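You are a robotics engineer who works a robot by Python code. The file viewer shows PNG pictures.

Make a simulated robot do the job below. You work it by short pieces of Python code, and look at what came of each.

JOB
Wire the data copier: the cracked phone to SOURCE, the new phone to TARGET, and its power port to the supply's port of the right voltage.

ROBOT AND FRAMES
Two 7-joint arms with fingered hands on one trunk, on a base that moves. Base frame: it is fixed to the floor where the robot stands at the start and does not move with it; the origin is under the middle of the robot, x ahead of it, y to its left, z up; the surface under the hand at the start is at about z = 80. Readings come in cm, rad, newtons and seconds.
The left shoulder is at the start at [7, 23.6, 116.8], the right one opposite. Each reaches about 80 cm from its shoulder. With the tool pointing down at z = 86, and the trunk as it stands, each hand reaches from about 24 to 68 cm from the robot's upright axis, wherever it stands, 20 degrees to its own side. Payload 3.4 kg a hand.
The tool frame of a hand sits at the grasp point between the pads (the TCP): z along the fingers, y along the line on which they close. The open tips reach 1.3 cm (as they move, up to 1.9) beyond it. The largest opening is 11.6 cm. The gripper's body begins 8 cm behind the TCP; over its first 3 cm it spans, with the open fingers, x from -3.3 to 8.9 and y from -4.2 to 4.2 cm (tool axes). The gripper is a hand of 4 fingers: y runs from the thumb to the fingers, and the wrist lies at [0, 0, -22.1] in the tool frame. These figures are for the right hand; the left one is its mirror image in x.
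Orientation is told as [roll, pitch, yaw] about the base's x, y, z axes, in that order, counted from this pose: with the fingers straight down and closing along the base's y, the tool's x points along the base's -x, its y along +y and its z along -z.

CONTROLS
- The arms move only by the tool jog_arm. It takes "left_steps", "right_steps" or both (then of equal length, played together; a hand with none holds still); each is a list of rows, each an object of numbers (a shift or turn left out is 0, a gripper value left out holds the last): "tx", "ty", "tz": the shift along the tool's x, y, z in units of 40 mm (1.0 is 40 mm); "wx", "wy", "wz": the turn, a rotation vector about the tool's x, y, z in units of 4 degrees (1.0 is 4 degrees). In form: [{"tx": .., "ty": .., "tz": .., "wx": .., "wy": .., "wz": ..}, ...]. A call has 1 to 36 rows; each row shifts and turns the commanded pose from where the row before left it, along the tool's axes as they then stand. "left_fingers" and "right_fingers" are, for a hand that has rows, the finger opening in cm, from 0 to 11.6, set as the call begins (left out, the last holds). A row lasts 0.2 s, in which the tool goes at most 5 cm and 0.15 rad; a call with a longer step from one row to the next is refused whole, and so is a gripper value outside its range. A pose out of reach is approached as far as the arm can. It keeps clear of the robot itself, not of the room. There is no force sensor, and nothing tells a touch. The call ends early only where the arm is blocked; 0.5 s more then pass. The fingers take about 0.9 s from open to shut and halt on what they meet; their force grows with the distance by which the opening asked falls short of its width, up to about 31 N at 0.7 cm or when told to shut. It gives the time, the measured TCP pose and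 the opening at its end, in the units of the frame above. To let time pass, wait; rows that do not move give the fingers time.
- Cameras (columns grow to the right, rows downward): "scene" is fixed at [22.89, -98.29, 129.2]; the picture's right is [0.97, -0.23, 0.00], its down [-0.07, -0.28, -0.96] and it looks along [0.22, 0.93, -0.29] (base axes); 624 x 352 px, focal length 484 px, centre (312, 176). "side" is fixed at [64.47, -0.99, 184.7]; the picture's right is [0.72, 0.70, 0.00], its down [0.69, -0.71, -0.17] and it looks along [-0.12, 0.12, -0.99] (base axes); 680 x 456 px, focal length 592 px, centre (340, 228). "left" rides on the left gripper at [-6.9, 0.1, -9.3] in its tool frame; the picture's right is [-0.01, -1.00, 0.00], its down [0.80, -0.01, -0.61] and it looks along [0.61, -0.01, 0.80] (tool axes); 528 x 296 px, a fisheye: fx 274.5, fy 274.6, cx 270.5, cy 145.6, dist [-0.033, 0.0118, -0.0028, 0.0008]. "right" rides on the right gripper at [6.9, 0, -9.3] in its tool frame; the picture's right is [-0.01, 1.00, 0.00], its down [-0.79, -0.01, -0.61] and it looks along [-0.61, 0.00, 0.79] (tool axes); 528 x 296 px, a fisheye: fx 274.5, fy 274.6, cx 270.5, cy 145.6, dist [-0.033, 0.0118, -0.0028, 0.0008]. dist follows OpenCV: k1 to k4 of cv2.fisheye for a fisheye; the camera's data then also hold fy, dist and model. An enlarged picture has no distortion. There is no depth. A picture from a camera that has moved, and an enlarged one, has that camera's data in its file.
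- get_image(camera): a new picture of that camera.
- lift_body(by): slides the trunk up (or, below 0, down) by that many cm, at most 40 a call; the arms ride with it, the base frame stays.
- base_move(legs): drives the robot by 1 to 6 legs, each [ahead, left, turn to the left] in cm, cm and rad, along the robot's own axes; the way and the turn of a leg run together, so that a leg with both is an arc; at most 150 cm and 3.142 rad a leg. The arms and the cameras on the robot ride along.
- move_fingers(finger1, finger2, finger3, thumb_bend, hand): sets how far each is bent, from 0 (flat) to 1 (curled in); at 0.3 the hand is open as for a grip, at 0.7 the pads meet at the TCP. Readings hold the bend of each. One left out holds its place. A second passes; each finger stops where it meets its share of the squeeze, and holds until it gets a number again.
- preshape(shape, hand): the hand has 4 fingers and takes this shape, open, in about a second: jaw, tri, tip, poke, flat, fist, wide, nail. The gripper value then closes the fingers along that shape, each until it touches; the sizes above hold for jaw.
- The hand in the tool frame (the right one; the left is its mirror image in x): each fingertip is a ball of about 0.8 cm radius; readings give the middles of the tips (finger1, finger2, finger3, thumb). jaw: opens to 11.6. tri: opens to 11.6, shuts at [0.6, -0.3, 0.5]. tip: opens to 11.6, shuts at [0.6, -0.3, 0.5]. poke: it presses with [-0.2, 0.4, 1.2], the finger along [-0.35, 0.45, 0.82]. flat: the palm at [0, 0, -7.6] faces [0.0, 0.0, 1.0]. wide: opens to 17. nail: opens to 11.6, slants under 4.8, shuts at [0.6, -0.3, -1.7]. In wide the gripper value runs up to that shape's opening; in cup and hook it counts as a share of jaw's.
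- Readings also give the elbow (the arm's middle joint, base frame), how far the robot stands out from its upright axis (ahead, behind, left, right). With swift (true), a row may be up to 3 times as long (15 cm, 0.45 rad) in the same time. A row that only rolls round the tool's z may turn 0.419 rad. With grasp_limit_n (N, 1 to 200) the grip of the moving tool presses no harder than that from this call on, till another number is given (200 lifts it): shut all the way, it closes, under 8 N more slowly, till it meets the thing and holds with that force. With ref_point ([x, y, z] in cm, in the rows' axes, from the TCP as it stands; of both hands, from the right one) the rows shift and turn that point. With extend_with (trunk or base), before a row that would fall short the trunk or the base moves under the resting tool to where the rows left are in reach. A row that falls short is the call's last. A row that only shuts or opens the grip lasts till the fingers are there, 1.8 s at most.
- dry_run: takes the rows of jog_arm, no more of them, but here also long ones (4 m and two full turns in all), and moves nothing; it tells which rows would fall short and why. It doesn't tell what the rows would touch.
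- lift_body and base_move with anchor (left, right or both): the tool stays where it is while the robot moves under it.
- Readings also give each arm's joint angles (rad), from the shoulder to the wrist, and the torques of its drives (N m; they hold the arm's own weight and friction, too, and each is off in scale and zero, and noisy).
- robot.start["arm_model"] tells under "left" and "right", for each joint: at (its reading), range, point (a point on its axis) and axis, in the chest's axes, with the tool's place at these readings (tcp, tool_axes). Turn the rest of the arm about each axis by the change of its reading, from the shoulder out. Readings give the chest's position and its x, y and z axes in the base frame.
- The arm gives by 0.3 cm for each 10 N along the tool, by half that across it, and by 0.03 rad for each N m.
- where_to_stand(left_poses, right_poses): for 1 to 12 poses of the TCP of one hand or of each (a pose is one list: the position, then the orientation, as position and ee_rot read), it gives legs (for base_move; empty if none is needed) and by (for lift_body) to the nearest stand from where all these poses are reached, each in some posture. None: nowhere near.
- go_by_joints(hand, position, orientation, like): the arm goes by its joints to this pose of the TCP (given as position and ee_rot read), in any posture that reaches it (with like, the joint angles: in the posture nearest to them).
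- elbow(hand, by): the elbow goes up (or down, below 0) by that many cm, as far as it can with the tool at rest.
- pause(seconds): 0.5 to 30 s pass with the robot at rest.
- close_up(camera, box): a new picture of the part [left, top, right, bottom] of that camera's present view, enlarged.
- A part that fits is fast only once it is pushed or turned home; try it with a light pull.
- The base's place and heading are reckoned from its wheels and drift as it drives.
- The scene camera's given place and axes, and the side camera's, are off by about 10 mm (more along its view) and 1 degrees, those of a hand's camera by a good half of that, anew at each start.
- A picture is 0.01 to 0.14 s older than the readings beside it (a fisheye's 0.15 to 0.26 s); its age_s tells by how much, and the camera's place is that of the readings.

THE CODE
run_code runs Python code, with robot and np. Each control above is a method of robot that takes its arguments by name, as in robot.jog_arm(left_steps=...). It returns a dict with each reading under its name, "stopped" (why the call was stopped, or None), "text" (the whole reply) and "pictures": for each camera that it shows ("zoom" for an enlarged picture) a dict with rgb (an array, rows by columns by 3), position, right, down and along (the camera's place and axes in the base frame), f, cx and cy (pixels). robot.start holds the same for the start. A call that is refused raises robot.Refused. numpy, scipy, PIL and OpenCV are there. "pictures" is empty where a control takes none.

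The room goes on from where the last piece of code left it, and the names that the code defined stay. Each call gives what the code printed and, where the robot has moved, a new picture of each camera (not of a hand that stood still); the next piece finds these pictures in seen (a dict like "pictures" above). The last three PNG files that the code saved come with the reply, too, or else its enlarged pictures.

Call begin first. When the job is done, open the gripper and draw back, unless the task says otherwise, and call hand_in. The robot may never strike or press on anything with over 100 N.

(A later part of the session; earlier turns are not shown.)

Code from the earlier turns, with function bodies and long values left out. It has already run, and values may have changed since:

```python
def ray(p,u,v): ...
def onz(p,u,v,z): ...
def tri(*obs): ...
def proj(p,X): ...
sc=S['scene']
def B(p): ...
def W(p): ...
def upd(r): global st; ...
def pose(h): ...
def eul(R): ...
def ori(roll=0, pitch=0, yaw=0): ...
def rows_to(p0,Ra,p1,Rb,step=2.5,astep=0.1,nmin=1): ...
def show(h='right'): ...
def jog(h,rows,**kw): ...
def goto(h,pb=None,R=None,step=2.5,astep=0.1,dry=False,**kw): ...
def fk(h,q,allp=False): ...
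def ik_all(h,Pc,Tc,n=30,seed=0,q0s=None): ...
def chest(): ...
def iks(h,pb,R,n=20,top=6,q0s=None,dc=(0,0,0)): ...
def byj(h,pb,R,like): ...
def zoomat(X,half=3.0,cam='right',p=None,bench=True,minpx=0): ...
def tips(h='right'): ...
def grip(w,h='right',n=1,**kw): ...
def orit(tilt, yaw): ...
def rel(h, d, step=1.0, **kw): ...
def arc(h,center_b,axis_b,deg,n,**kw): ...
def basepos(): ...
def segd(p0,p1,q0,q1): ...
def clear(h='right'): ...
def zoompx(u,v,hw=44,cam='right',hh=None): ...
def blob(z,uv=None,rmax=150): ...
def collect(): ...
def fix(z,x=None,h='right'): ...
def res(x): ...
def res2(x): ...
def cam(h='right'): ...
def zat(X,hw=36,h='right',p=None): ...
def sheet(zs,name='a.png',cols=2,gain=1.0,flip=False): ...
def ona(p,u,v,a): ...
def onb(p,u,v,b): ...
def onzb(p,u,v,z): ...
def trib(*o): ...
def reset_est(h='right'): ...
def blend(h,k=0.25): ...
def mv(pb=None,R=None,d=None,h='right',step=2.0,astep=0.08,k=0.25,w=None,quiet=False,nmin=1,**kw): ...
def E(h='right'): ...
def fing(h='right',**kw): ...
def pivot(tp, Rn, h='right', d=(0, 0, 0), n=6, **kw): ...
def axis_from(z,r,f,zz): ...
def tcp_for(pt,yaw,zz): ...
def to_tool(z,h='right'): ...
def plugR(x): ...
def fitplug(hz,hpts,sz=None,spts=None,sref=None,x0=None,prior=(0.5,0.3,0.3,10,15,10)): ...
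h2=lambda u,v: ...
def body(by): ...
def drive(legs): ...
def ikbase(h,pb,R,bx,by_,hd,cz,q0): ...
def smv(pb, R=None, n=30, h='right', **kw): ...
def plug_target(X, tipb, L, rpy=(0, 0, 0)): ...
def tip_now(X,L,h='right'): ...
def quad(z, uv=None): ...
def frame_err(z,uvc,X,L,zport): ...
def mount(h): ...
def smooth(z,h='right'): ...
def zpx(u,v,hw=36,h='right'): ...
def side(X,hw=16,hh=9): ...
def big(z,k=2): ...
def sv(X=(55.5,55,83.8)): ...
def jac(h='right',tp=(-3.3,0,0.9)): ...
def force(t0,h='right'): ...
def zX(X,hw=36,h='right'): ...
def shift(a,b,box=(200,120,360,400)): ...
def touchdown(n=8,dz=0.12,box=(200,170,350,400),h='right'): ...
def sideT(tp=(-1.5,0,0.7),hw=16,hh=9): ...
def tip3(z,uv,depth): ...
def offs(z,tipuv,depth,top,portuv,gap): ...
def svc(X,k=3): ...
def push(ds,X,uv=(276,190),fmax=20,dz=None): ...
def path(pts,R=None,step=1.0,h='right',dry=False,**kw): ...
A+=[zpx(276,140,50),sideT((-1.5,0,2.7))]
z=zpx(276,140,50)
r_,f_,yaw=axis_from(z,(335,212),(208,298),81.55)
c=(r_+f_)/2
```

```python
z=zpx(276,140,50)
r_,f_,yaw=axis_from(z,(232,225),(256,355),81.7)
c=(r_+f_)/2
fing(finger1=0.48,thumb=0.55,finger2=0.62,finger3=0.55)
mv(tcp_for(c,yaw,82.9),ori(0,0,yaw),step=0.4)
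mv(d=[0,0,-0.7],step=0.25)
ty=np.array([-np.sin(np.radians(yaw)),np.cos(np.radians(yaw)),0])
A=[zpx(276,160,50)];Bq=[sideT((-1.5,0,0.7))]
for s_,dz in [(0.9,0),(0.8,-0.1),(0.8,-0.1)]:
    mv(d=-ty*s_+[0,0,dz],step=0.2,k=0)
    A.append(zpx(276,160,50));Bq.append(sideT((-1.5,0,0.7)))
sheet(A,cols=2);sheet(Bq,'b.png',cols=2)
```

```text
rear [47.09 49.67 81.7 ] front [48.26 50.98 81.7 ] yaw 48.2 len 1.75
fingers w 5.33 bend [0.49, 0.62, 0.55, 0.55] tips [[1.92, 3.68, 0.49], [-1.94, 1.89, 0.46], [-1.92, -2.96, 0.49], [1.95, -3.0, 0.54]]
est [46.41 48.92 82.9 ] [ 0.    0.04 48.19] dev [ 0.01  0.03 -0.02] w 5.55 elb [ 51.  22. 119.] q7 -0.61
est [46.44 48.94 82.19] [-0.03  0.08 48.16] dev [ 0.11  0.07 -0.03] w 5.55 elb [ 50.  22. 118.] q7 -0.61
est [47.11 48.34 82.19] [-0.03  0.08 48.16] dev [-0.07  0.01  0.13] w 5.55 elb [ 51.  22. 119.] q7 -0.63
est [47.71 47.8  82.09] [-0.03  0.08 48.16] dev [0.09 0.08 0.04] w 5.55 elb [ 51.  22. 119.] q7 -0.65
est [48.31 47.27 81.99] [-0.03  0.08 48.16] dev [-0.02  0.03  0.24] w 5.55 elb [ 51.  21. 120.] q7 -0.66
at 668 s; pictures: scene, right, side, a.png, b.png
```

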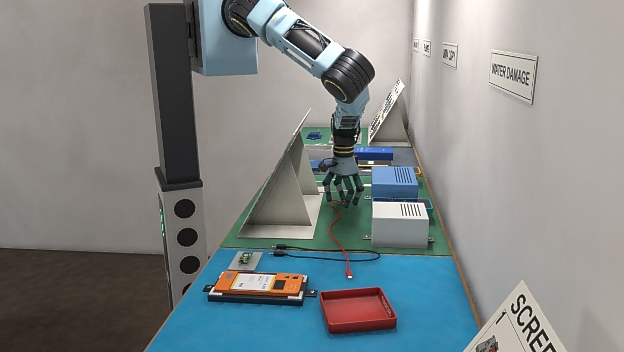

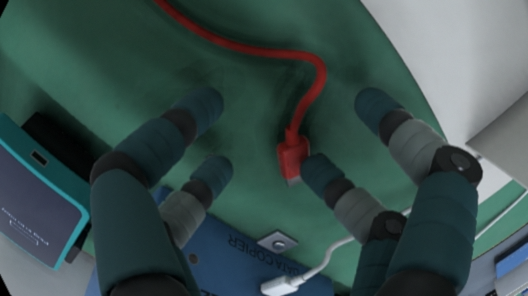

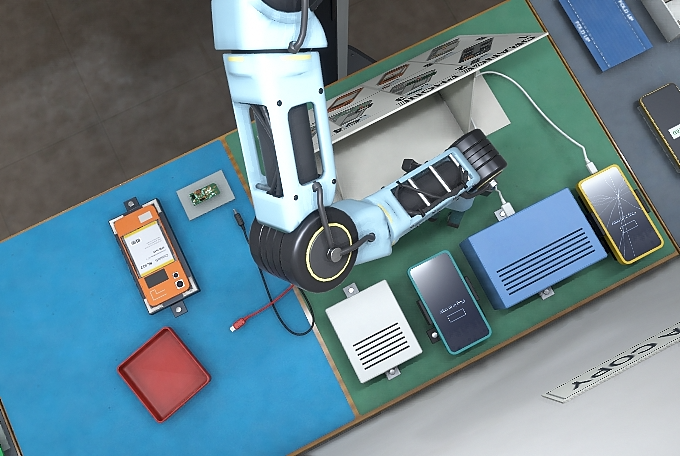

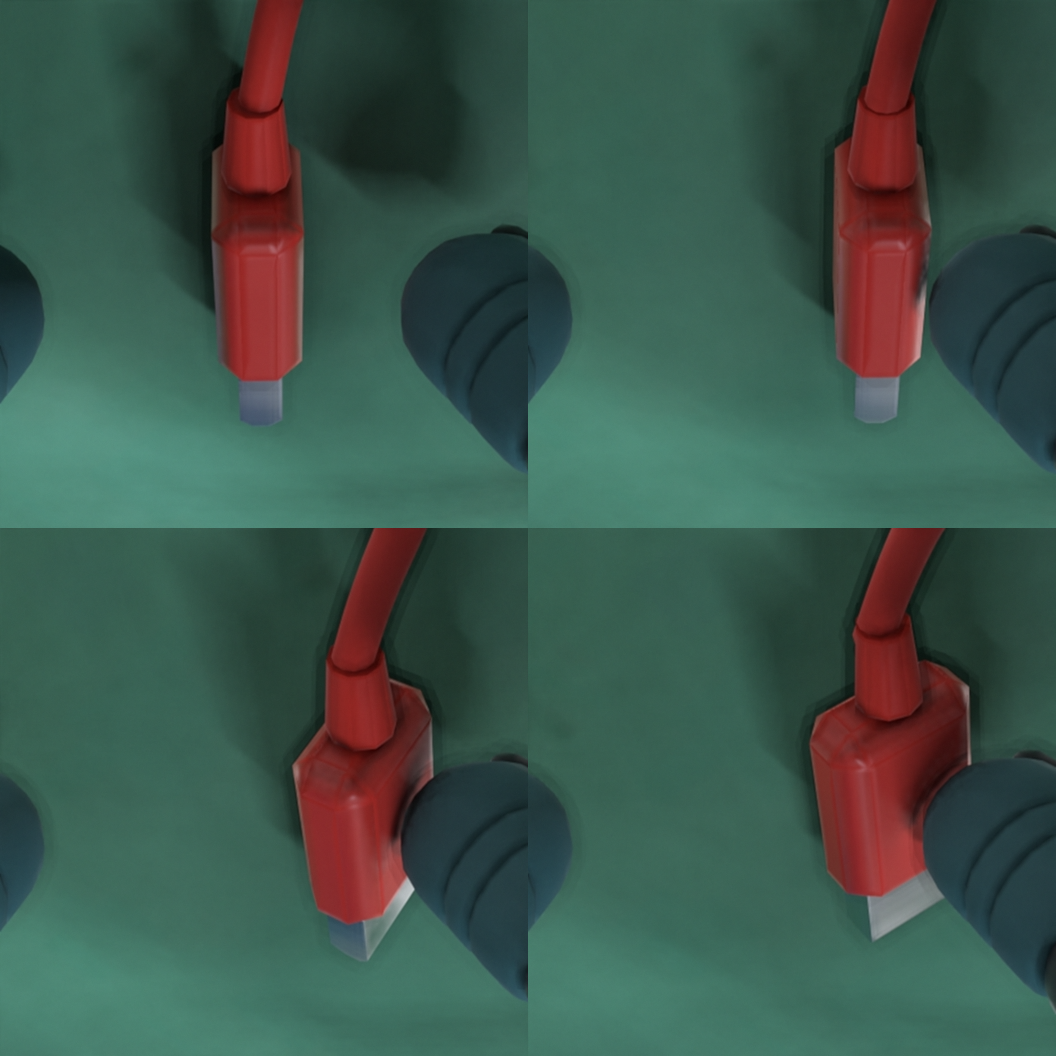

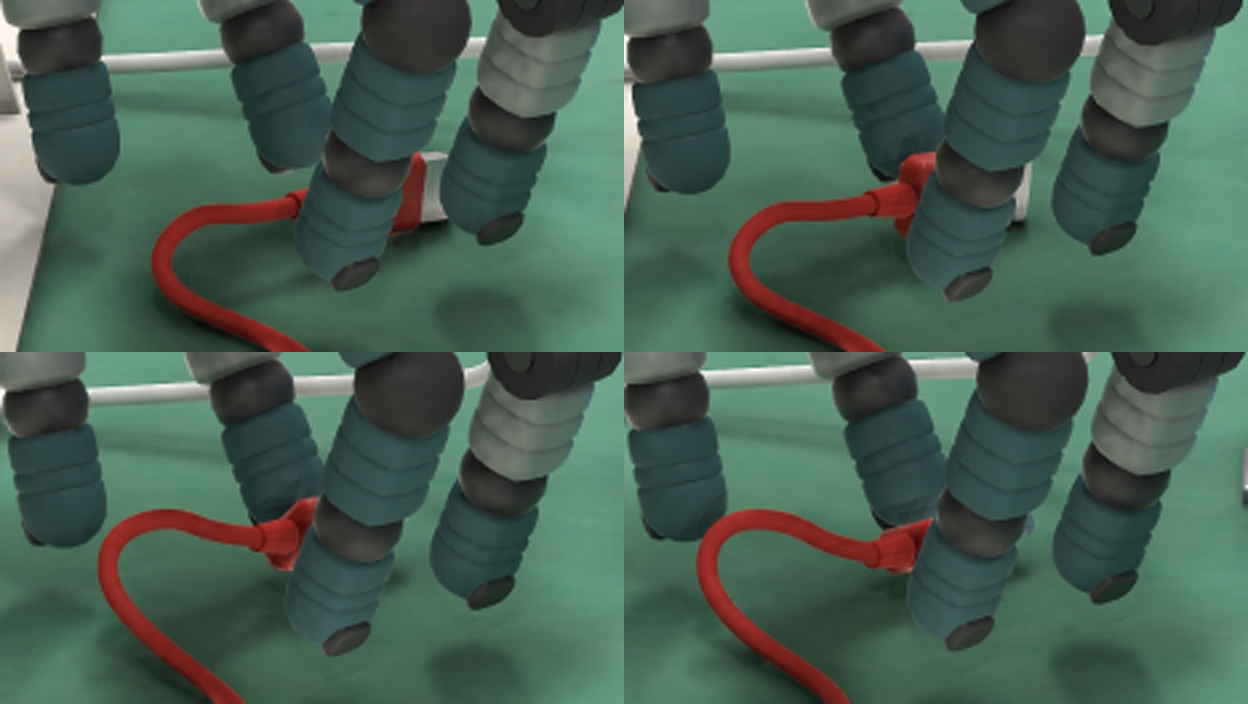

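```python
A=[];Bq=[]
for s_,dz in [(0.5,-0.1),(0.4,-0.08)]:
    mv(d=-ty*s_+[0,0,dz],step=0.2,k=0)
    A.append(zpx(290,160,50));Bq.append(sideT((-1.5,0,0.7)))
sheet(A+Bq,cols=2)
```

```text
est [48.68 46.94 81.89] [-0.03  0.08 48.16] dev [0.04 0.18 0.26] w 5.55 elb [ 51.  21. 120.] q7 -0.67
est [48.98 46.67 81.81] [-0.03  0.08 48.16] dev [-0.09  0.    0.15] w 5.55 elb [ 51.  21. 120.] q7 -0.68
at 674 s; pictures: scene, right, side, a.png
```

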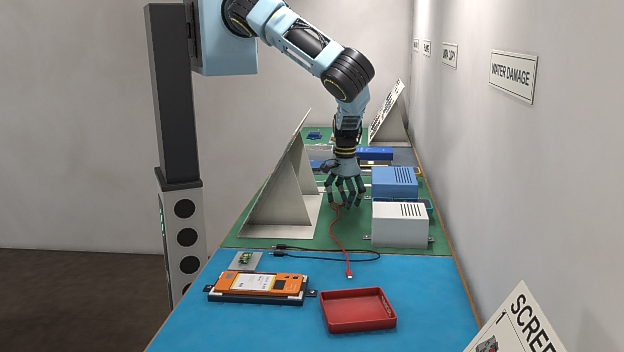

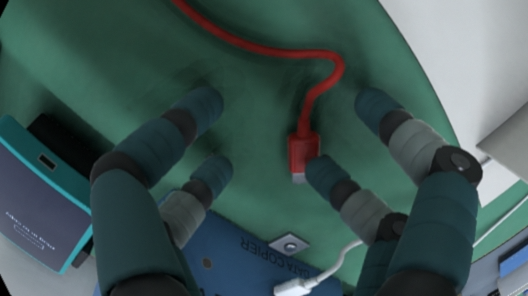

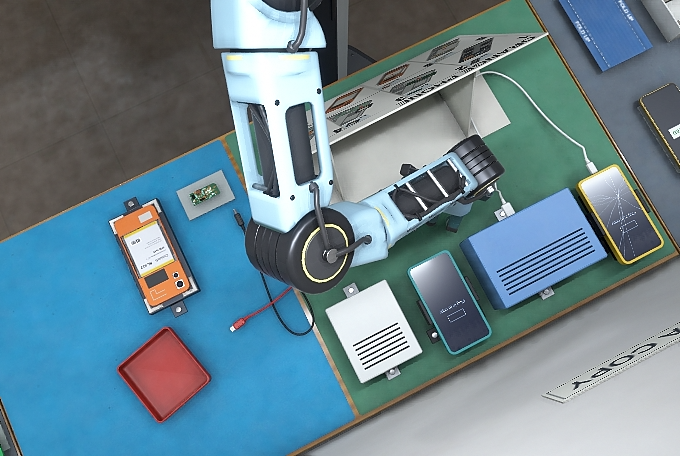

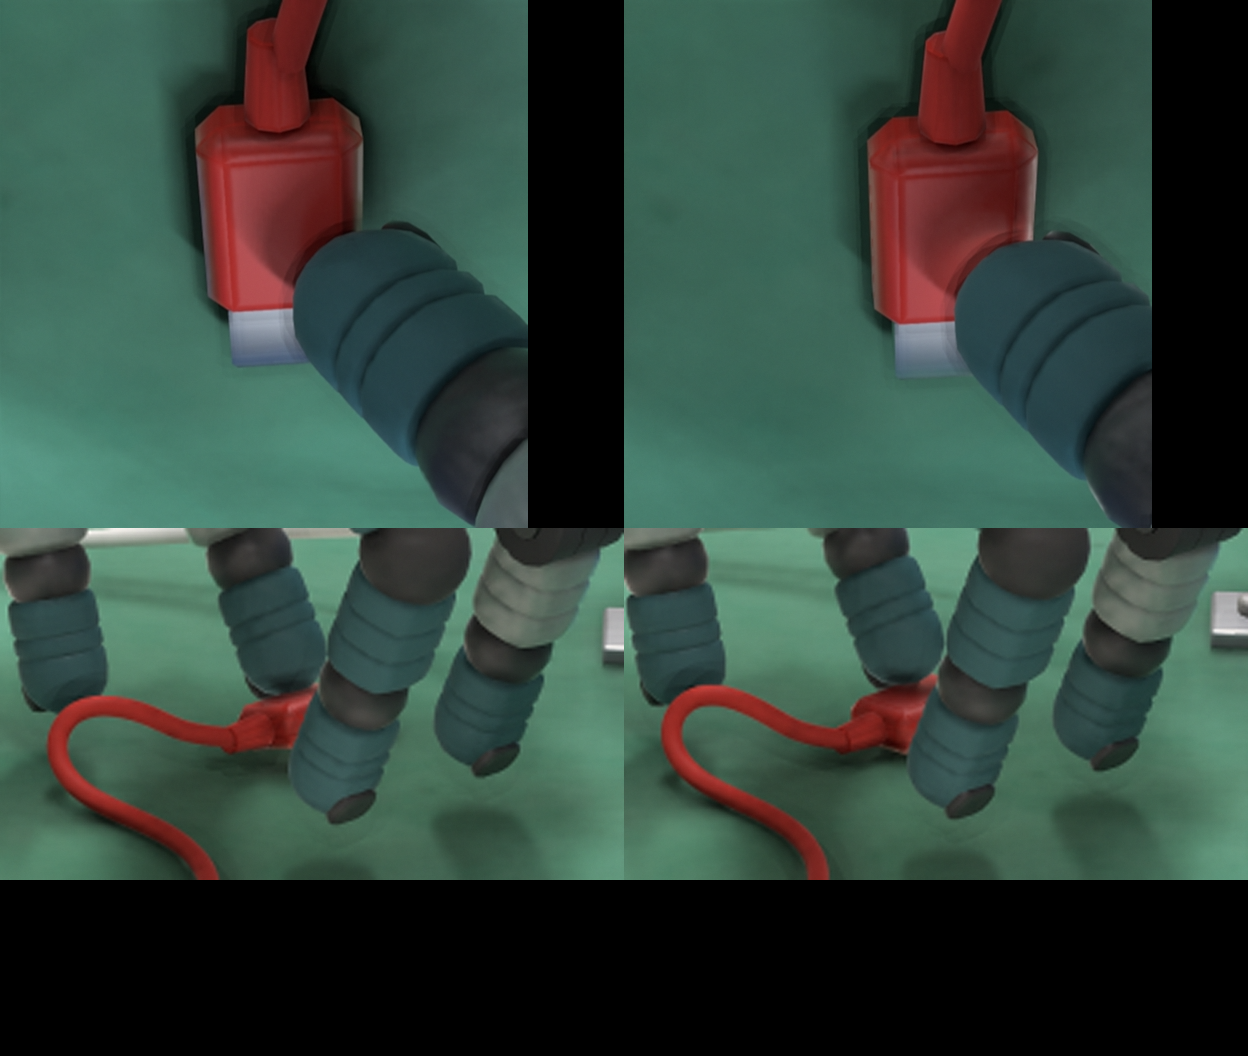

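```python
upd(robot.pause(seconds=6))
A=[];Bq=[]
for dz in [0.4,0.4]:
    mv(d=[0,0,dz],step=0.1,k=0)
    A.append(zpx(290,160,50));Bq.append(sideT((-1.5,0,0.7)))
sheet(A+Bq,cols=2)
```

```text
est [48.98 46.67 82.21] [-0.03  0.08 48.16] dev [-0.06 -0.07  0.04] w 5.55 elb [ 51.  21. 120.] q7 -0.68
est [48.98 46.67 82.61] [-0.03  0.08 48.16] dev [-0.12 -0.03 -0.03] w 5.55 elb [ 51.  21. 120.] q7 -0.68
at 683 s; pictures: scene, right, side, a.png
```

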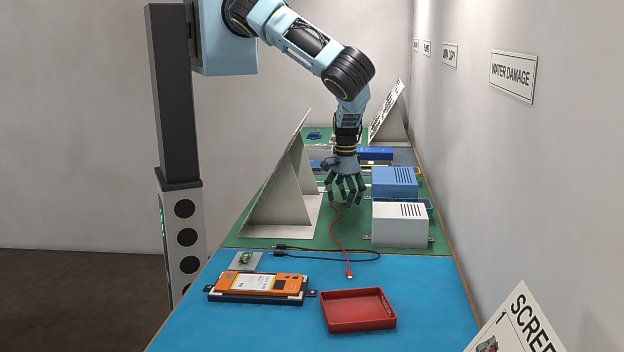

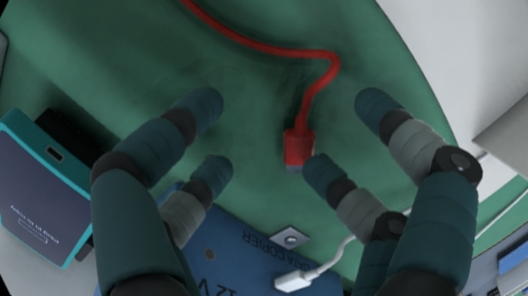

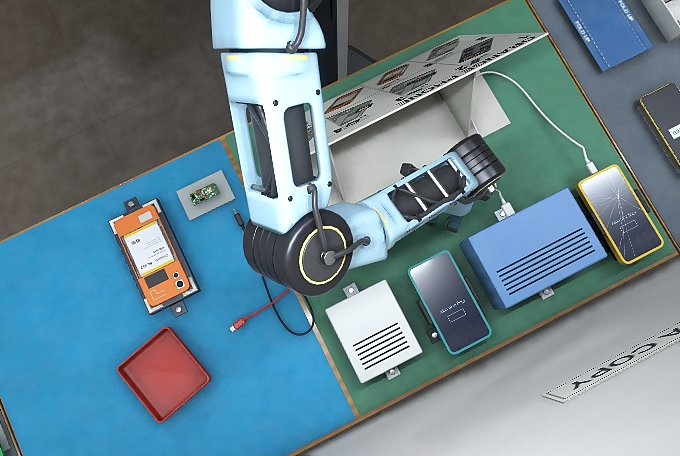

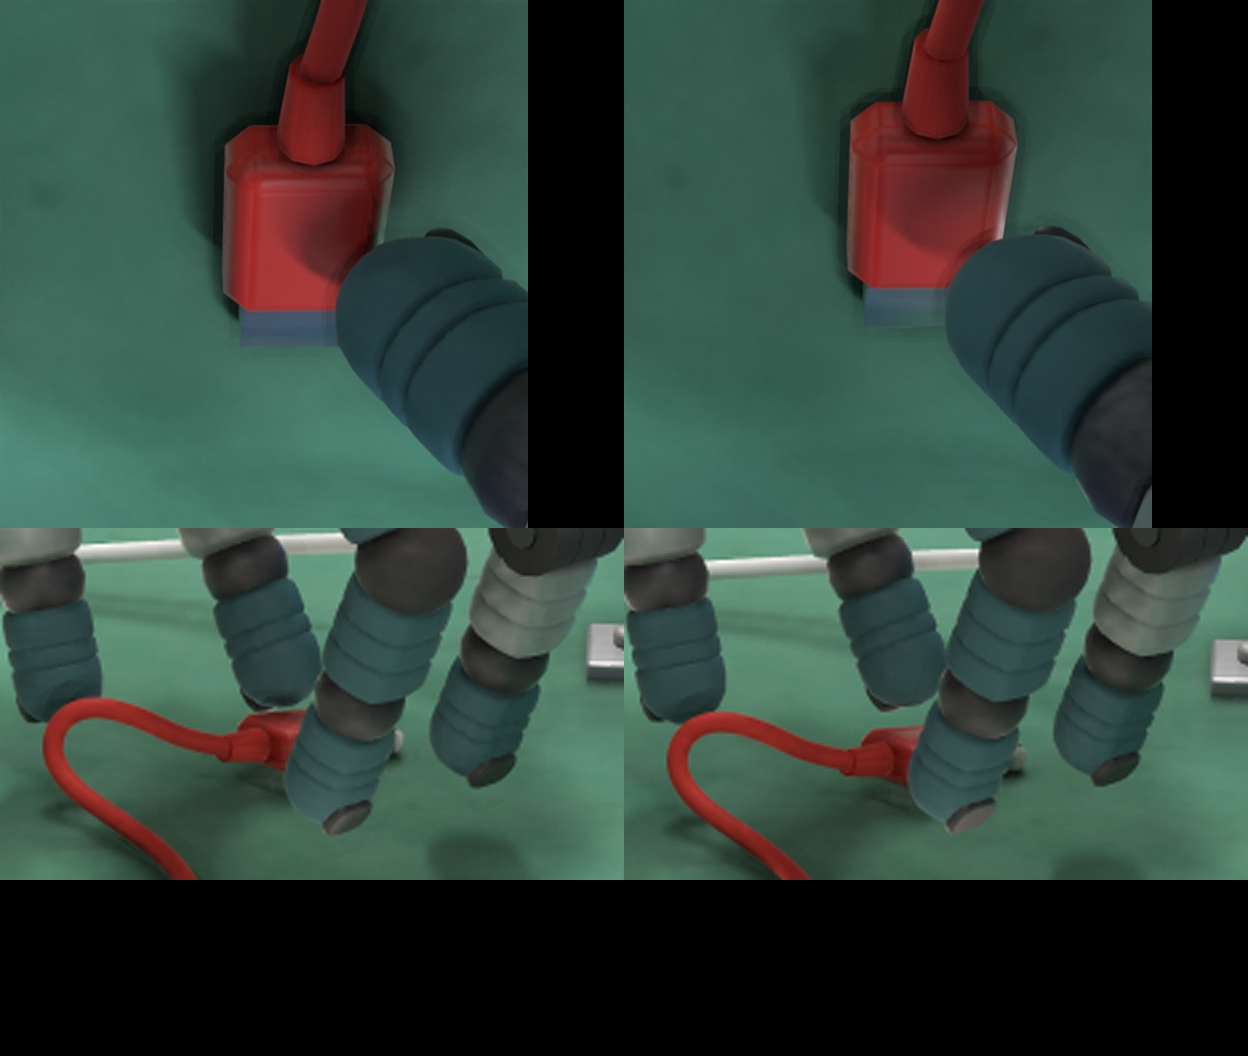

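```python
mv(d=[0,0,1.2],step=0.3)
grip(3.4,n=2,grasp_limit_n=15)
z=zpx(295,135,50)
sheet([z,side([48.3,49.3,81],20,11)],cols=2)
```

```text
est [48.97 46.64 83.84] [-0.02  0.13 48.14] dev [-0.04 -0.12  0.11] w 5.55 elb [ 51.  20. 121.] q7 -0.68
jaw w 3.36 bend [0.58, 0.59, 0.59, 0.58] tips [[1.84, 2.55, 0.48], [-1.87, 2.55, 0.47], [-1.95, -2.36, 0.59], [1.89, -2.5, 0.49]]
at 686 s; pictures: scene, right, side, a.png
```

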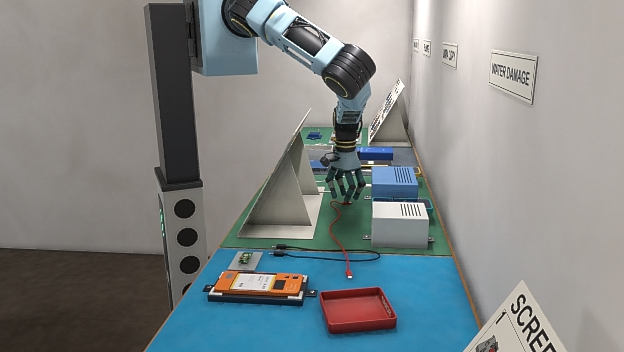

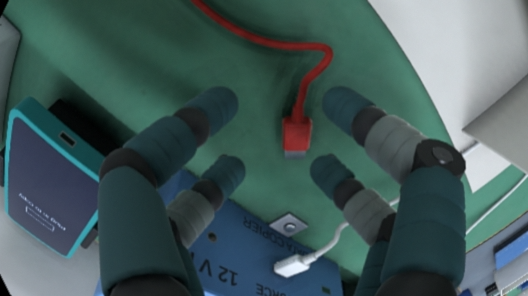

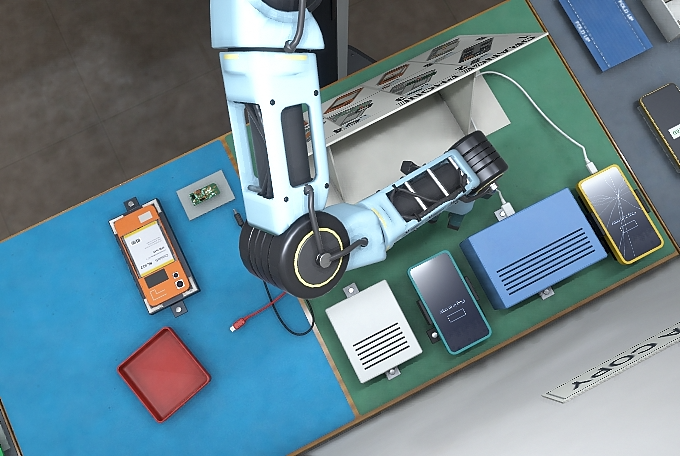

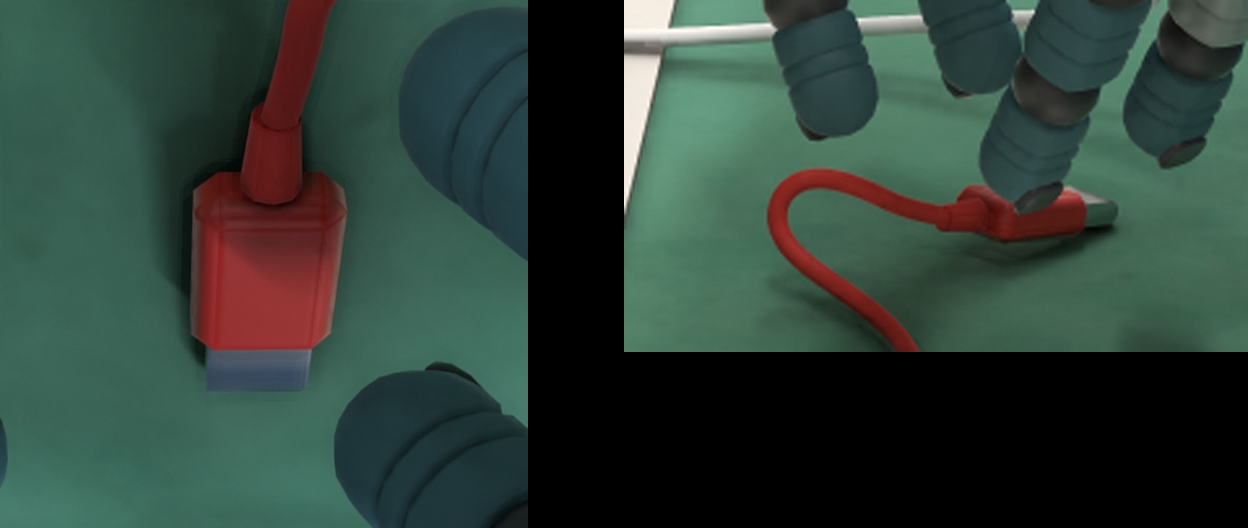

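```python
r_=onzb(z,270,228,81.3);f_=onzb(z,261,350,80.87);print(r_,f_,np.linalg.norm(f_-r_))
yaw=np.degrees(np.arctan2(*(f_-r_)[1::-1]));print(yaw)
u=np.array([np.cos(np.radians(yaw)),np.sin(np.radians(yaw)),0])
c=f_-1.35*u
Rg=ori(0,16,yaw)
def tcp_ft(pt,R,tp=(-1.9,0,0.5)): return B(W(pt)-R@np.array(tp))
tg=tcp_ft([c[0],c[1],80.85],Rg);print(tg)
smv(tg+[0,0,2.2],Rg,n=10)
mv(tg+[0,0,0.7],step=0.4)
sheet([zpx(276,160,50),side([48.3,49.3,81],20,11)],cols=2)
```

```text
[48.64 47.96 81.3 ] [49.93 49.45 80.87] 2.0212142385717597
49.118865690369816
[47.94 47.15 81.85]
right t 688.2 bench p [47.89 47.11 84.05] rpy [ 0.17 15.76 49.44] w 3.42 elbow [ 51.71  24.69 119.76] wrist [ 51.84  51.62 105.32] q [ 0.91  0.69 -1.67  1.65  1.17 -1.33 -0.84]
est [47.92 47.17 82.58] [ 0.08 15.92 49.26] dev [-0.08  0.05  0.09] w 3.42 elb [ 51.  25. 119.] q7 -0.86
at 689 s; pictures: scene, right, side, a.png
```

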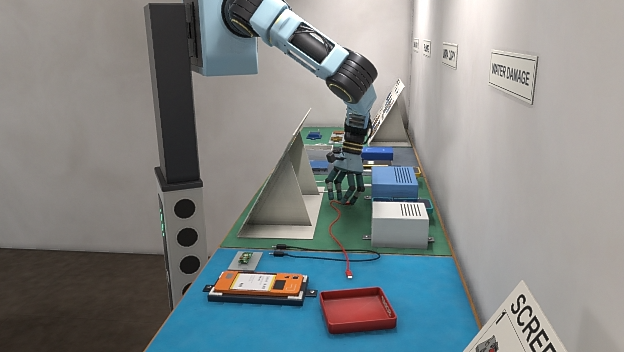

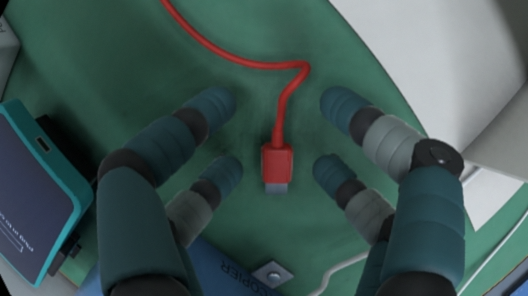

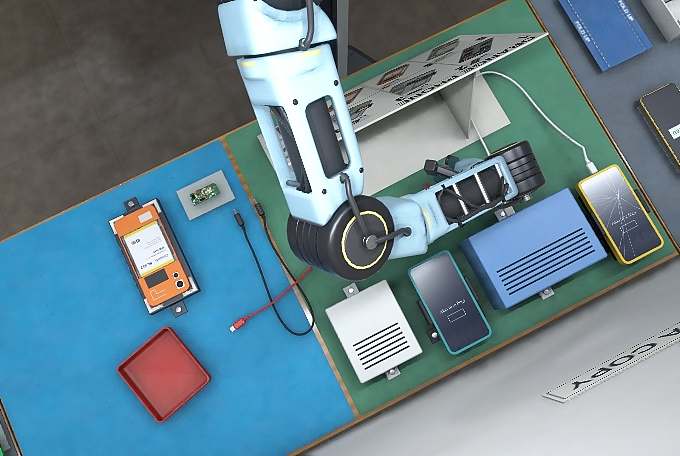

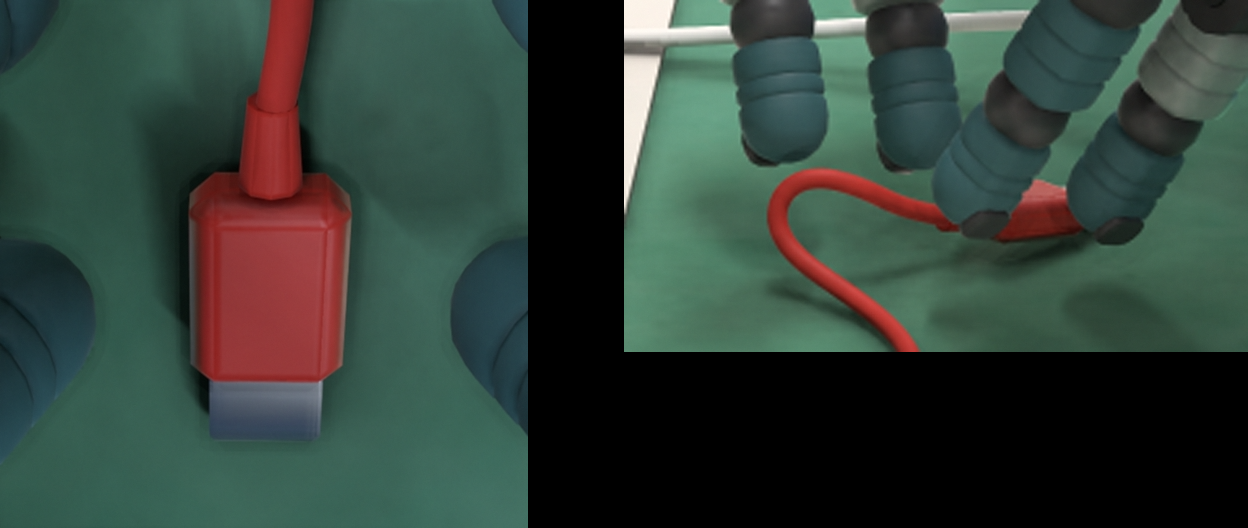

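```python
grip(2.4,n=2,grasp_limit_n=15)
mv(d=[0,0,-0.35],step=0.15,k=0)
z=touchdown(n=7,dz=0.12)
sheet([z,side([48.3,49.3,81],20,11)],cols=2)
```

```text
jaw w 2.42 bend [0.62, 0.62, 0.62, 0.62] tips [[1.91, 1.85, 0.41], [-1.92, 1.94, 0.4], [-1.91, -1.88, 0.46], [1.9, -1.95, 0.33]]
est [47.92 47.17 82.23] [ 0.08 15.92 49.26] dev [0.01 0.01 0.04] w 2.47 elb [ 51.  25. 119.] q7 -0.86
[47.92 47.17 82.11] dev [ 0.06 -0.06 -0.02] shift (np.int64(-1), np.int64(7), 0.99)   force on the world ~ [ 0.   0.1 -0.3]
[47.92 47.17 81.99] dev [-0.15  0.17 -0.02] shift (np.int64(-2), np.int64(7), 0.99)   force on the world ~ [ 0.   0.3 -0.2]
[47.92 47.17 81.87] dev [-0.16  0.18  0.09] shift (np.int64(2), np.int64(1), 0.99)   force on the world ~ [ 0.1  0.8 -2.8]
at 693 s; pictures: scene, right, side, a.png
```

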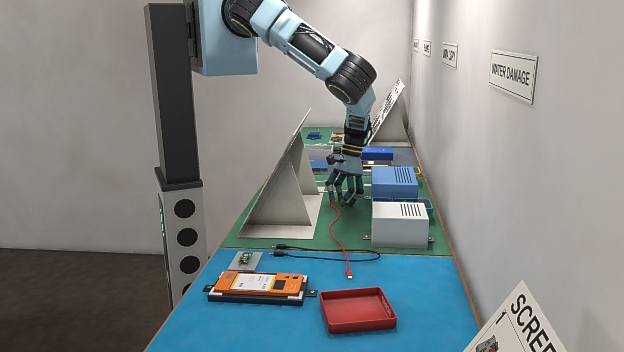

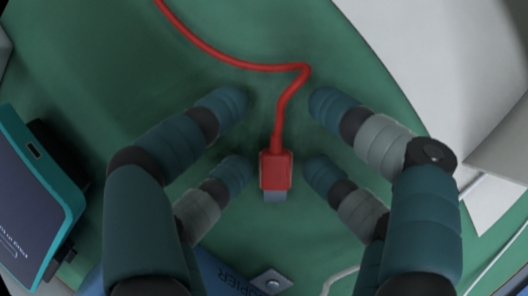

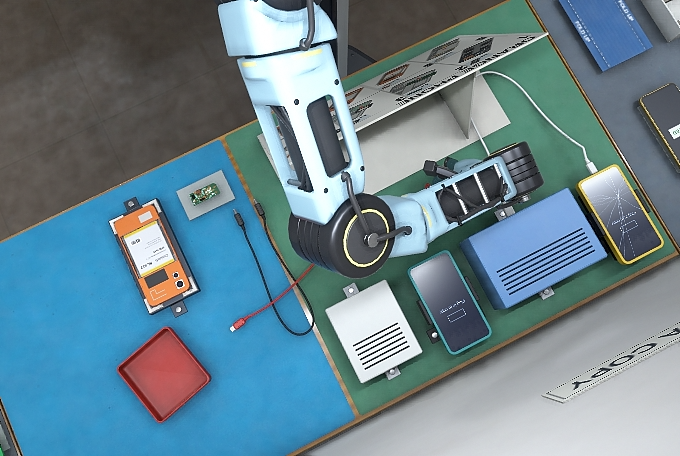

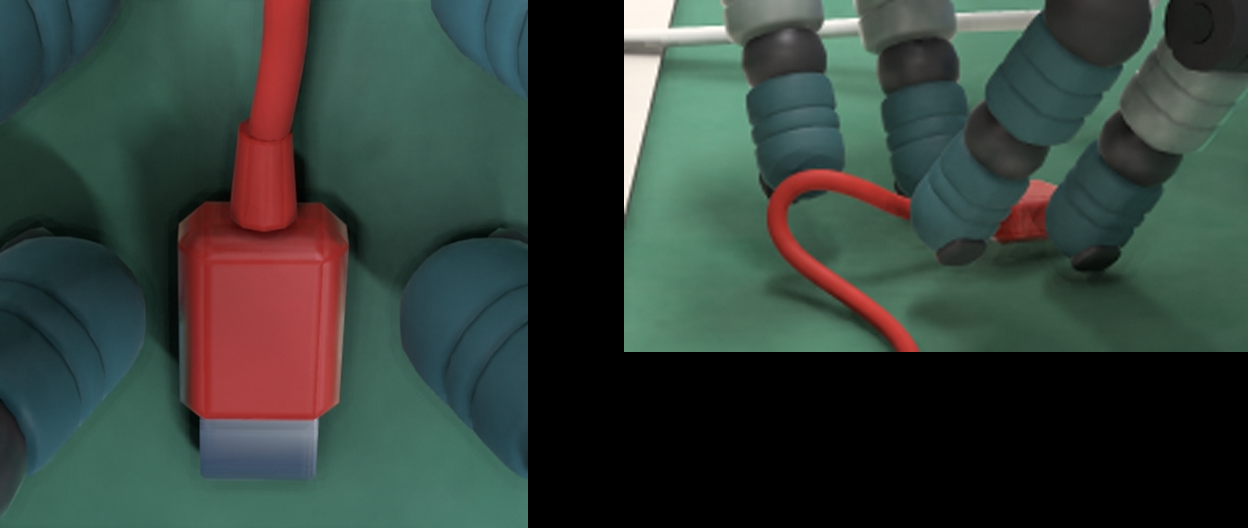

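```python
ty=np.array([-np.sin(np.radians(yaw)),np.cos(np.radians(yaw)),0])
mv(d=-0.08*ty+[0,0,0.05],k=0)
grip(0,n=3,grasp_limit_n=15)
A=[zpx(276,160,50),side([48.3,49.3,81],20,11)]
sheet(A,cols=2)
```

```text
est [47.98 47.11 81.92] [ 0.08 15.92 49.26] dev [-0.18  0.19  0.03] w 2.5 elb [ 51.  25. 119.] q7 -0.87
jaw w 0.0 bend [0.67, 0.66, 0.66, 0.7] tips [[1.95, 1.06, 0.62], [-1.92, 1.37, 0.47], [-1.9, -1.27, 0.43], [1.89, -0.6, 0.61]]
at 696 s; pictures: scene, right, side, a.png
```

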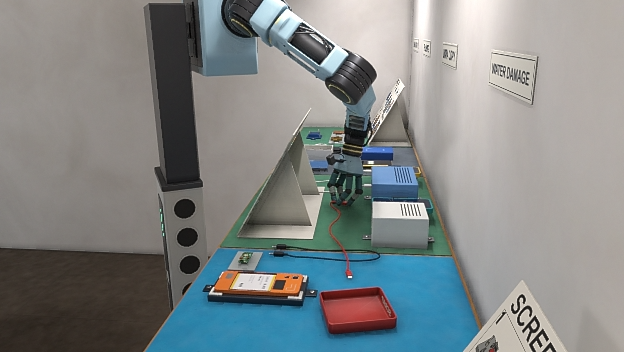

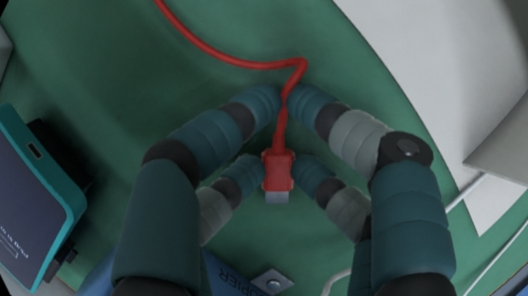

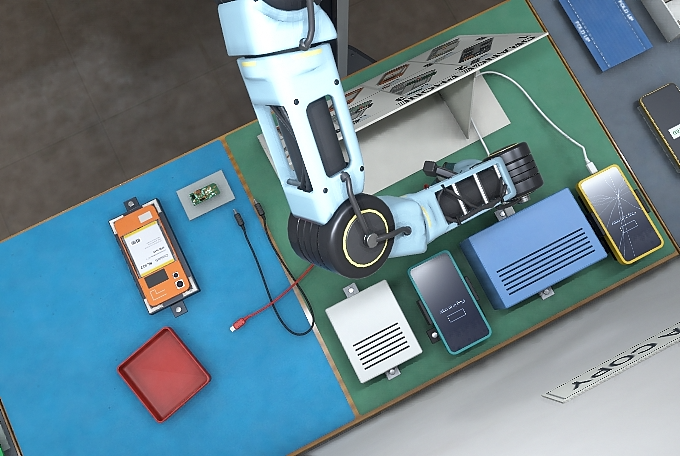

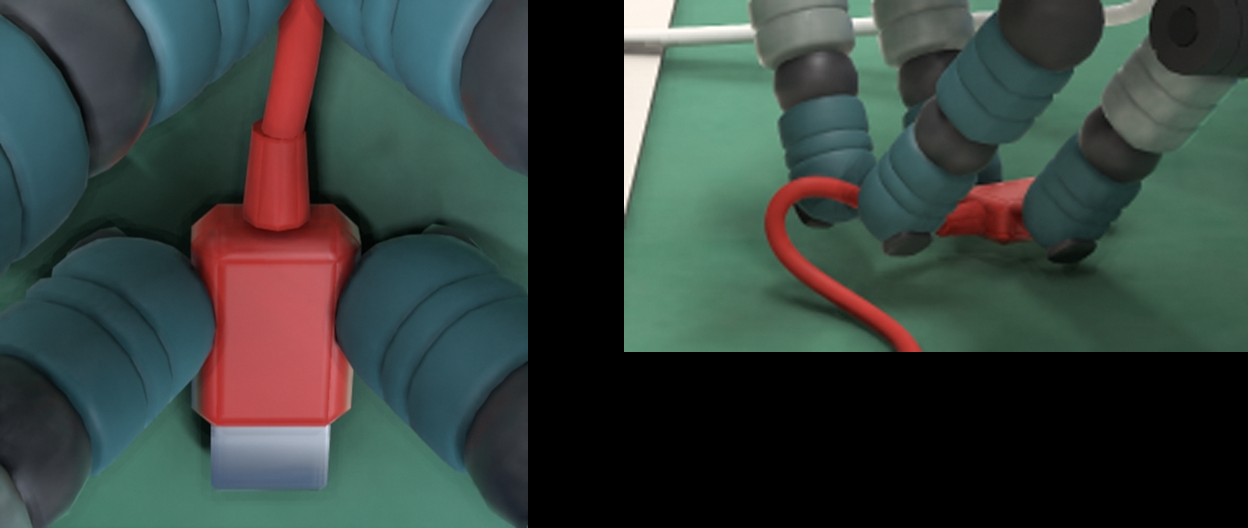

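```python
mv(d=[0,0,1.5],step=0.3)
tips()
smv([48.5,50,87.0],ori(0,0,25),n=16)
tips()
smv([49,60.9,87.0],ori(0,0,0),n=20)
smv([49.3,60.9,84.4],ori(0,0,0),n=8)
tips();clear()
sheet([zpx(276,190,50),sideT((-1.5,0,0.7)),],cols=2)
```

```text
est [47.97 47.16 83.42] [ 0.1  15.91 49.3 ] dev [-0.05  0.17  0.01] w 0.0 elb [ 51.  25. 119.] q7 -0.85
jaw w 0.0 bend [0.67, 0.66, 0.66, 0.7] tips [[1.95, 1.06, 0.62], [-1.92, 1.37, 0.47], [-1.9, -1.27, 0.43], [1.89, -0.6, 0.61]]
right t 701.8 bench p [48.48 50.02 87.01] rpy [-0.11 -0.11 25.2 ] w 0.0 elbow [ 51.44  21.71 120.58] wrist [ 48.43  50.04 109.11] q [ 0.88  0.79 -1.62  1.9   0.9  -1.25 -0.25]
jaw w 0.0 bend [0.67, 0.66, 0.66, 0.7] tips [[1.95, 1.06, 0.62], [-1.92, 1.37, 0.47], [-1.9, -1.27, 0.43], [1.89, -0.6, 0.61]]
right t 706.4 bench p [49.04 60.92 87.12] rpy [-0.06 -0.17 -0.07] w 0.0 elbow [ 50.45  31.57 117.41] wrist [ 48.97  60.94 109.22] q [ 0.87  0.42 -1.49  1.55  0.93 -1.35  0.13]
right t 708.4 bench p [49.29 61.03 84.32] rpy [-0.06 -0.17 -0.07] w 0.0 elbow [ 49.29  32.15 116.63] wrist [ 49.22  61.05 106.42] q [ 0.84  0.39 -1.51  1.45  0.9  -1.29  0.1 ]
jaw w 0.0 bend [0.67, 0.66, 0.66, 0.7] tips [[1.95, 1.06, 0.62], [-1.92, 1.37, 0.47], [-1.9, -1.27, 0.43], [1.77, -0.6, 0.63]]
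to sign top: forearm axis 12.3  hand axis 12.3
at 708 s; pictures: scene, right, side, a.png
```

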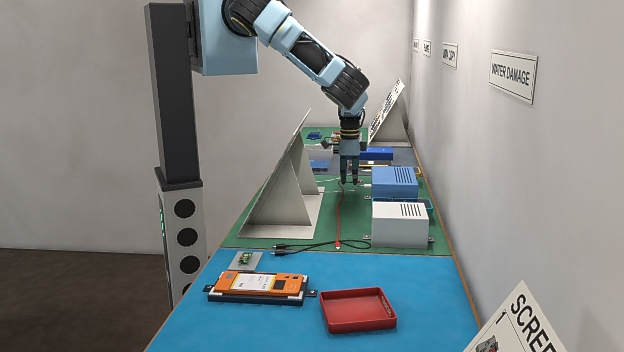

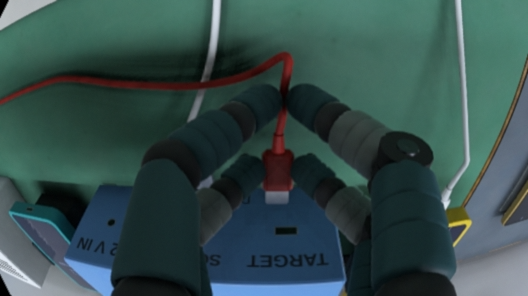

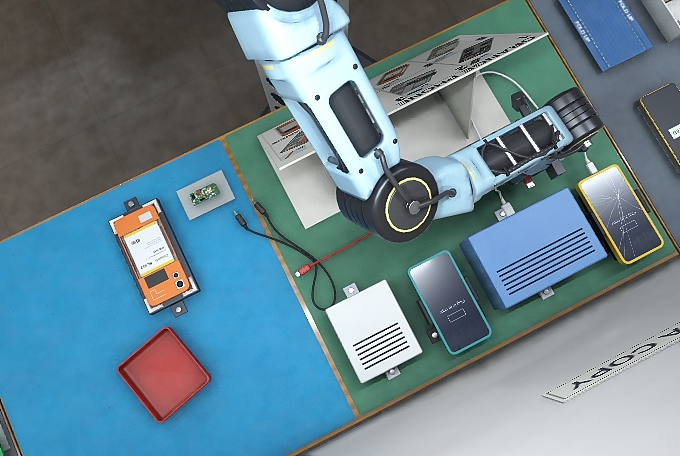

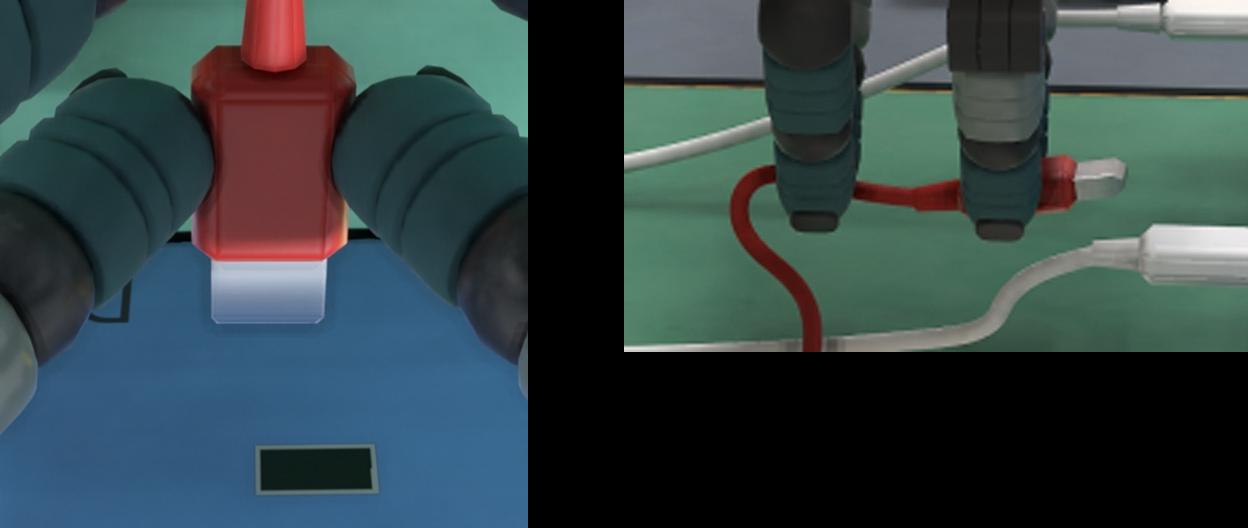

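```python
pivot((-4.0,0,0.4),ori(0,6.5,0.5),d=(1.3,0.5,-0.3),n=8)
X=[55.0,61.2,84.0]
z=zpx(278,195,36)
sheet([z,svc(X)],cols=2,gain=1.2)
```

```text
est [50.67 61.4  84.53] [-0.   6.5  0.5] dev [ 0.17  0.08 -0.13]
at 710 s; pictures: scene, right, side, a.png
```

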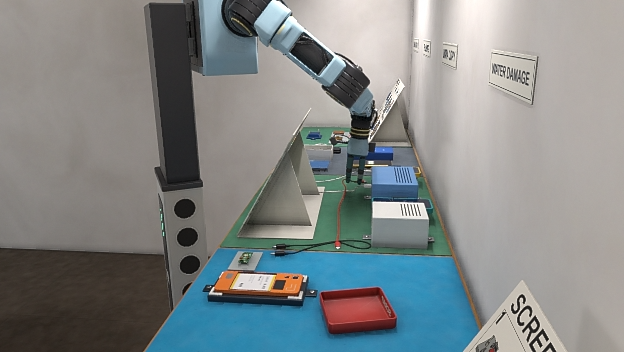

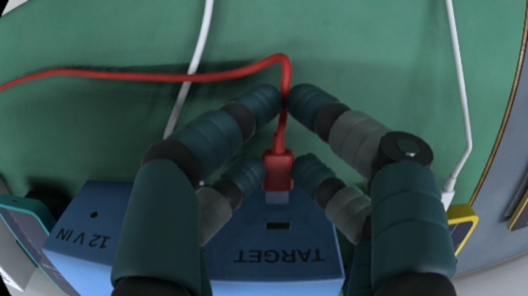

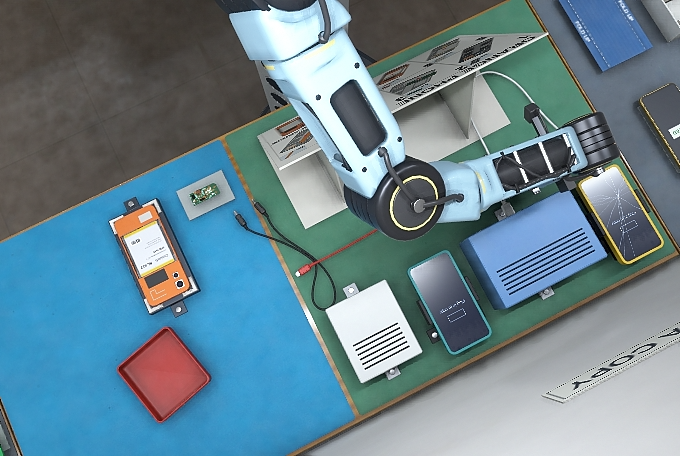

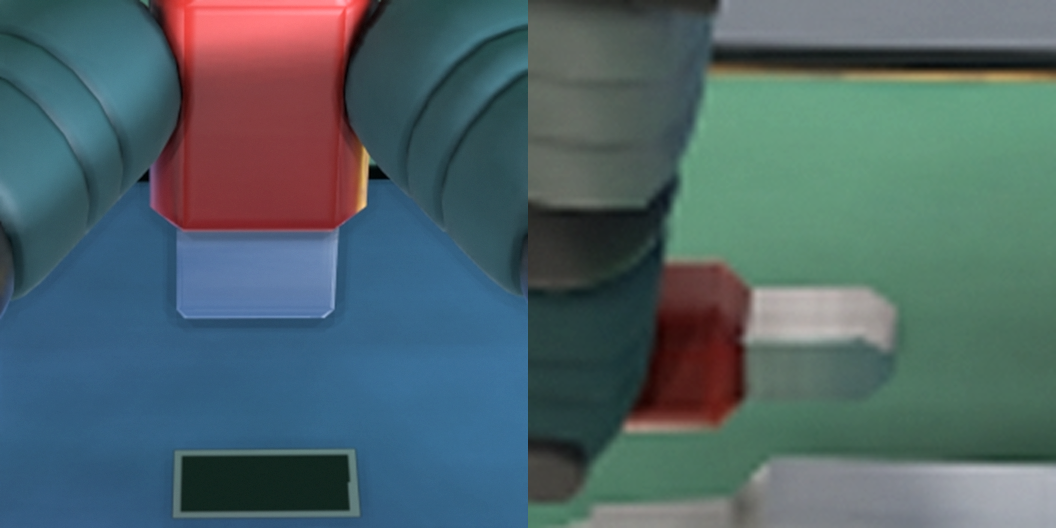

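```python
X=[56.2,61.2,84.0]
s=side(X,13,7)
sheet([big(s,2)],cols=1,gain=1.2)
print(s['f'], np.linalg.norm(W(X)-np.array(sc['position'])))
for gap in (1.4,1.6,1.8):
    offs(z,(255.5,317),1962*1.2/157,0.2,(265,483),gap)
# port depth from its width
```

```text
7736.9 153.23401648980754
tip [54.99 61.47 83.47] port [56.39 61.55 84.09] move [1.4  0.09 0.62]
tip [54.99 61.47 83.47] port [56.59 61.56 83.91] move [1.6  0.1  0.44]
tip [54.99 61.47 83.47] port [56.79 61.57 83.73] move [1.8  0.1  0.26]
at 710 s; pictures: a.png
```

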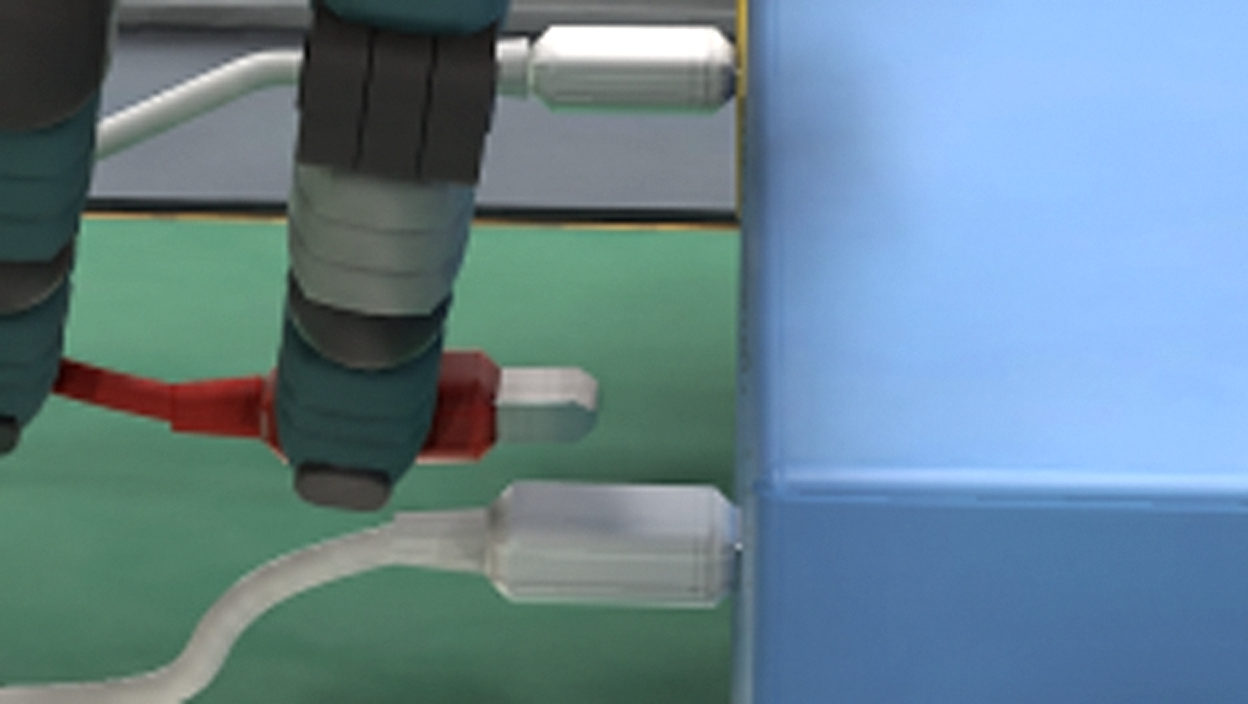

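```python
mv(d=[0.2,0.08,0.58],step=0.2,k=0)
mv(d=[0.8,0,0],step=0.2,k=0)
z=zpx(278,195,36);s=side(X,13,7)
sheet([z,s],cols=2,gain=1.2)
```

```text
est [50.87 61.48 85.11] [-0.   6.5  0.5] dev [0.05 0.01 0.05] w 0.0 elb [ 50.  33. 117.] q7 -0.07
est [51.67 61.48 85.11] [-0.   6.5  0.5] dev [-0.15 -0.14 -0.05] w 0.0 elb [ 50.  33. 118.] q7 -0.09
at 713 s; pictures: scene, right, side, a.png
```

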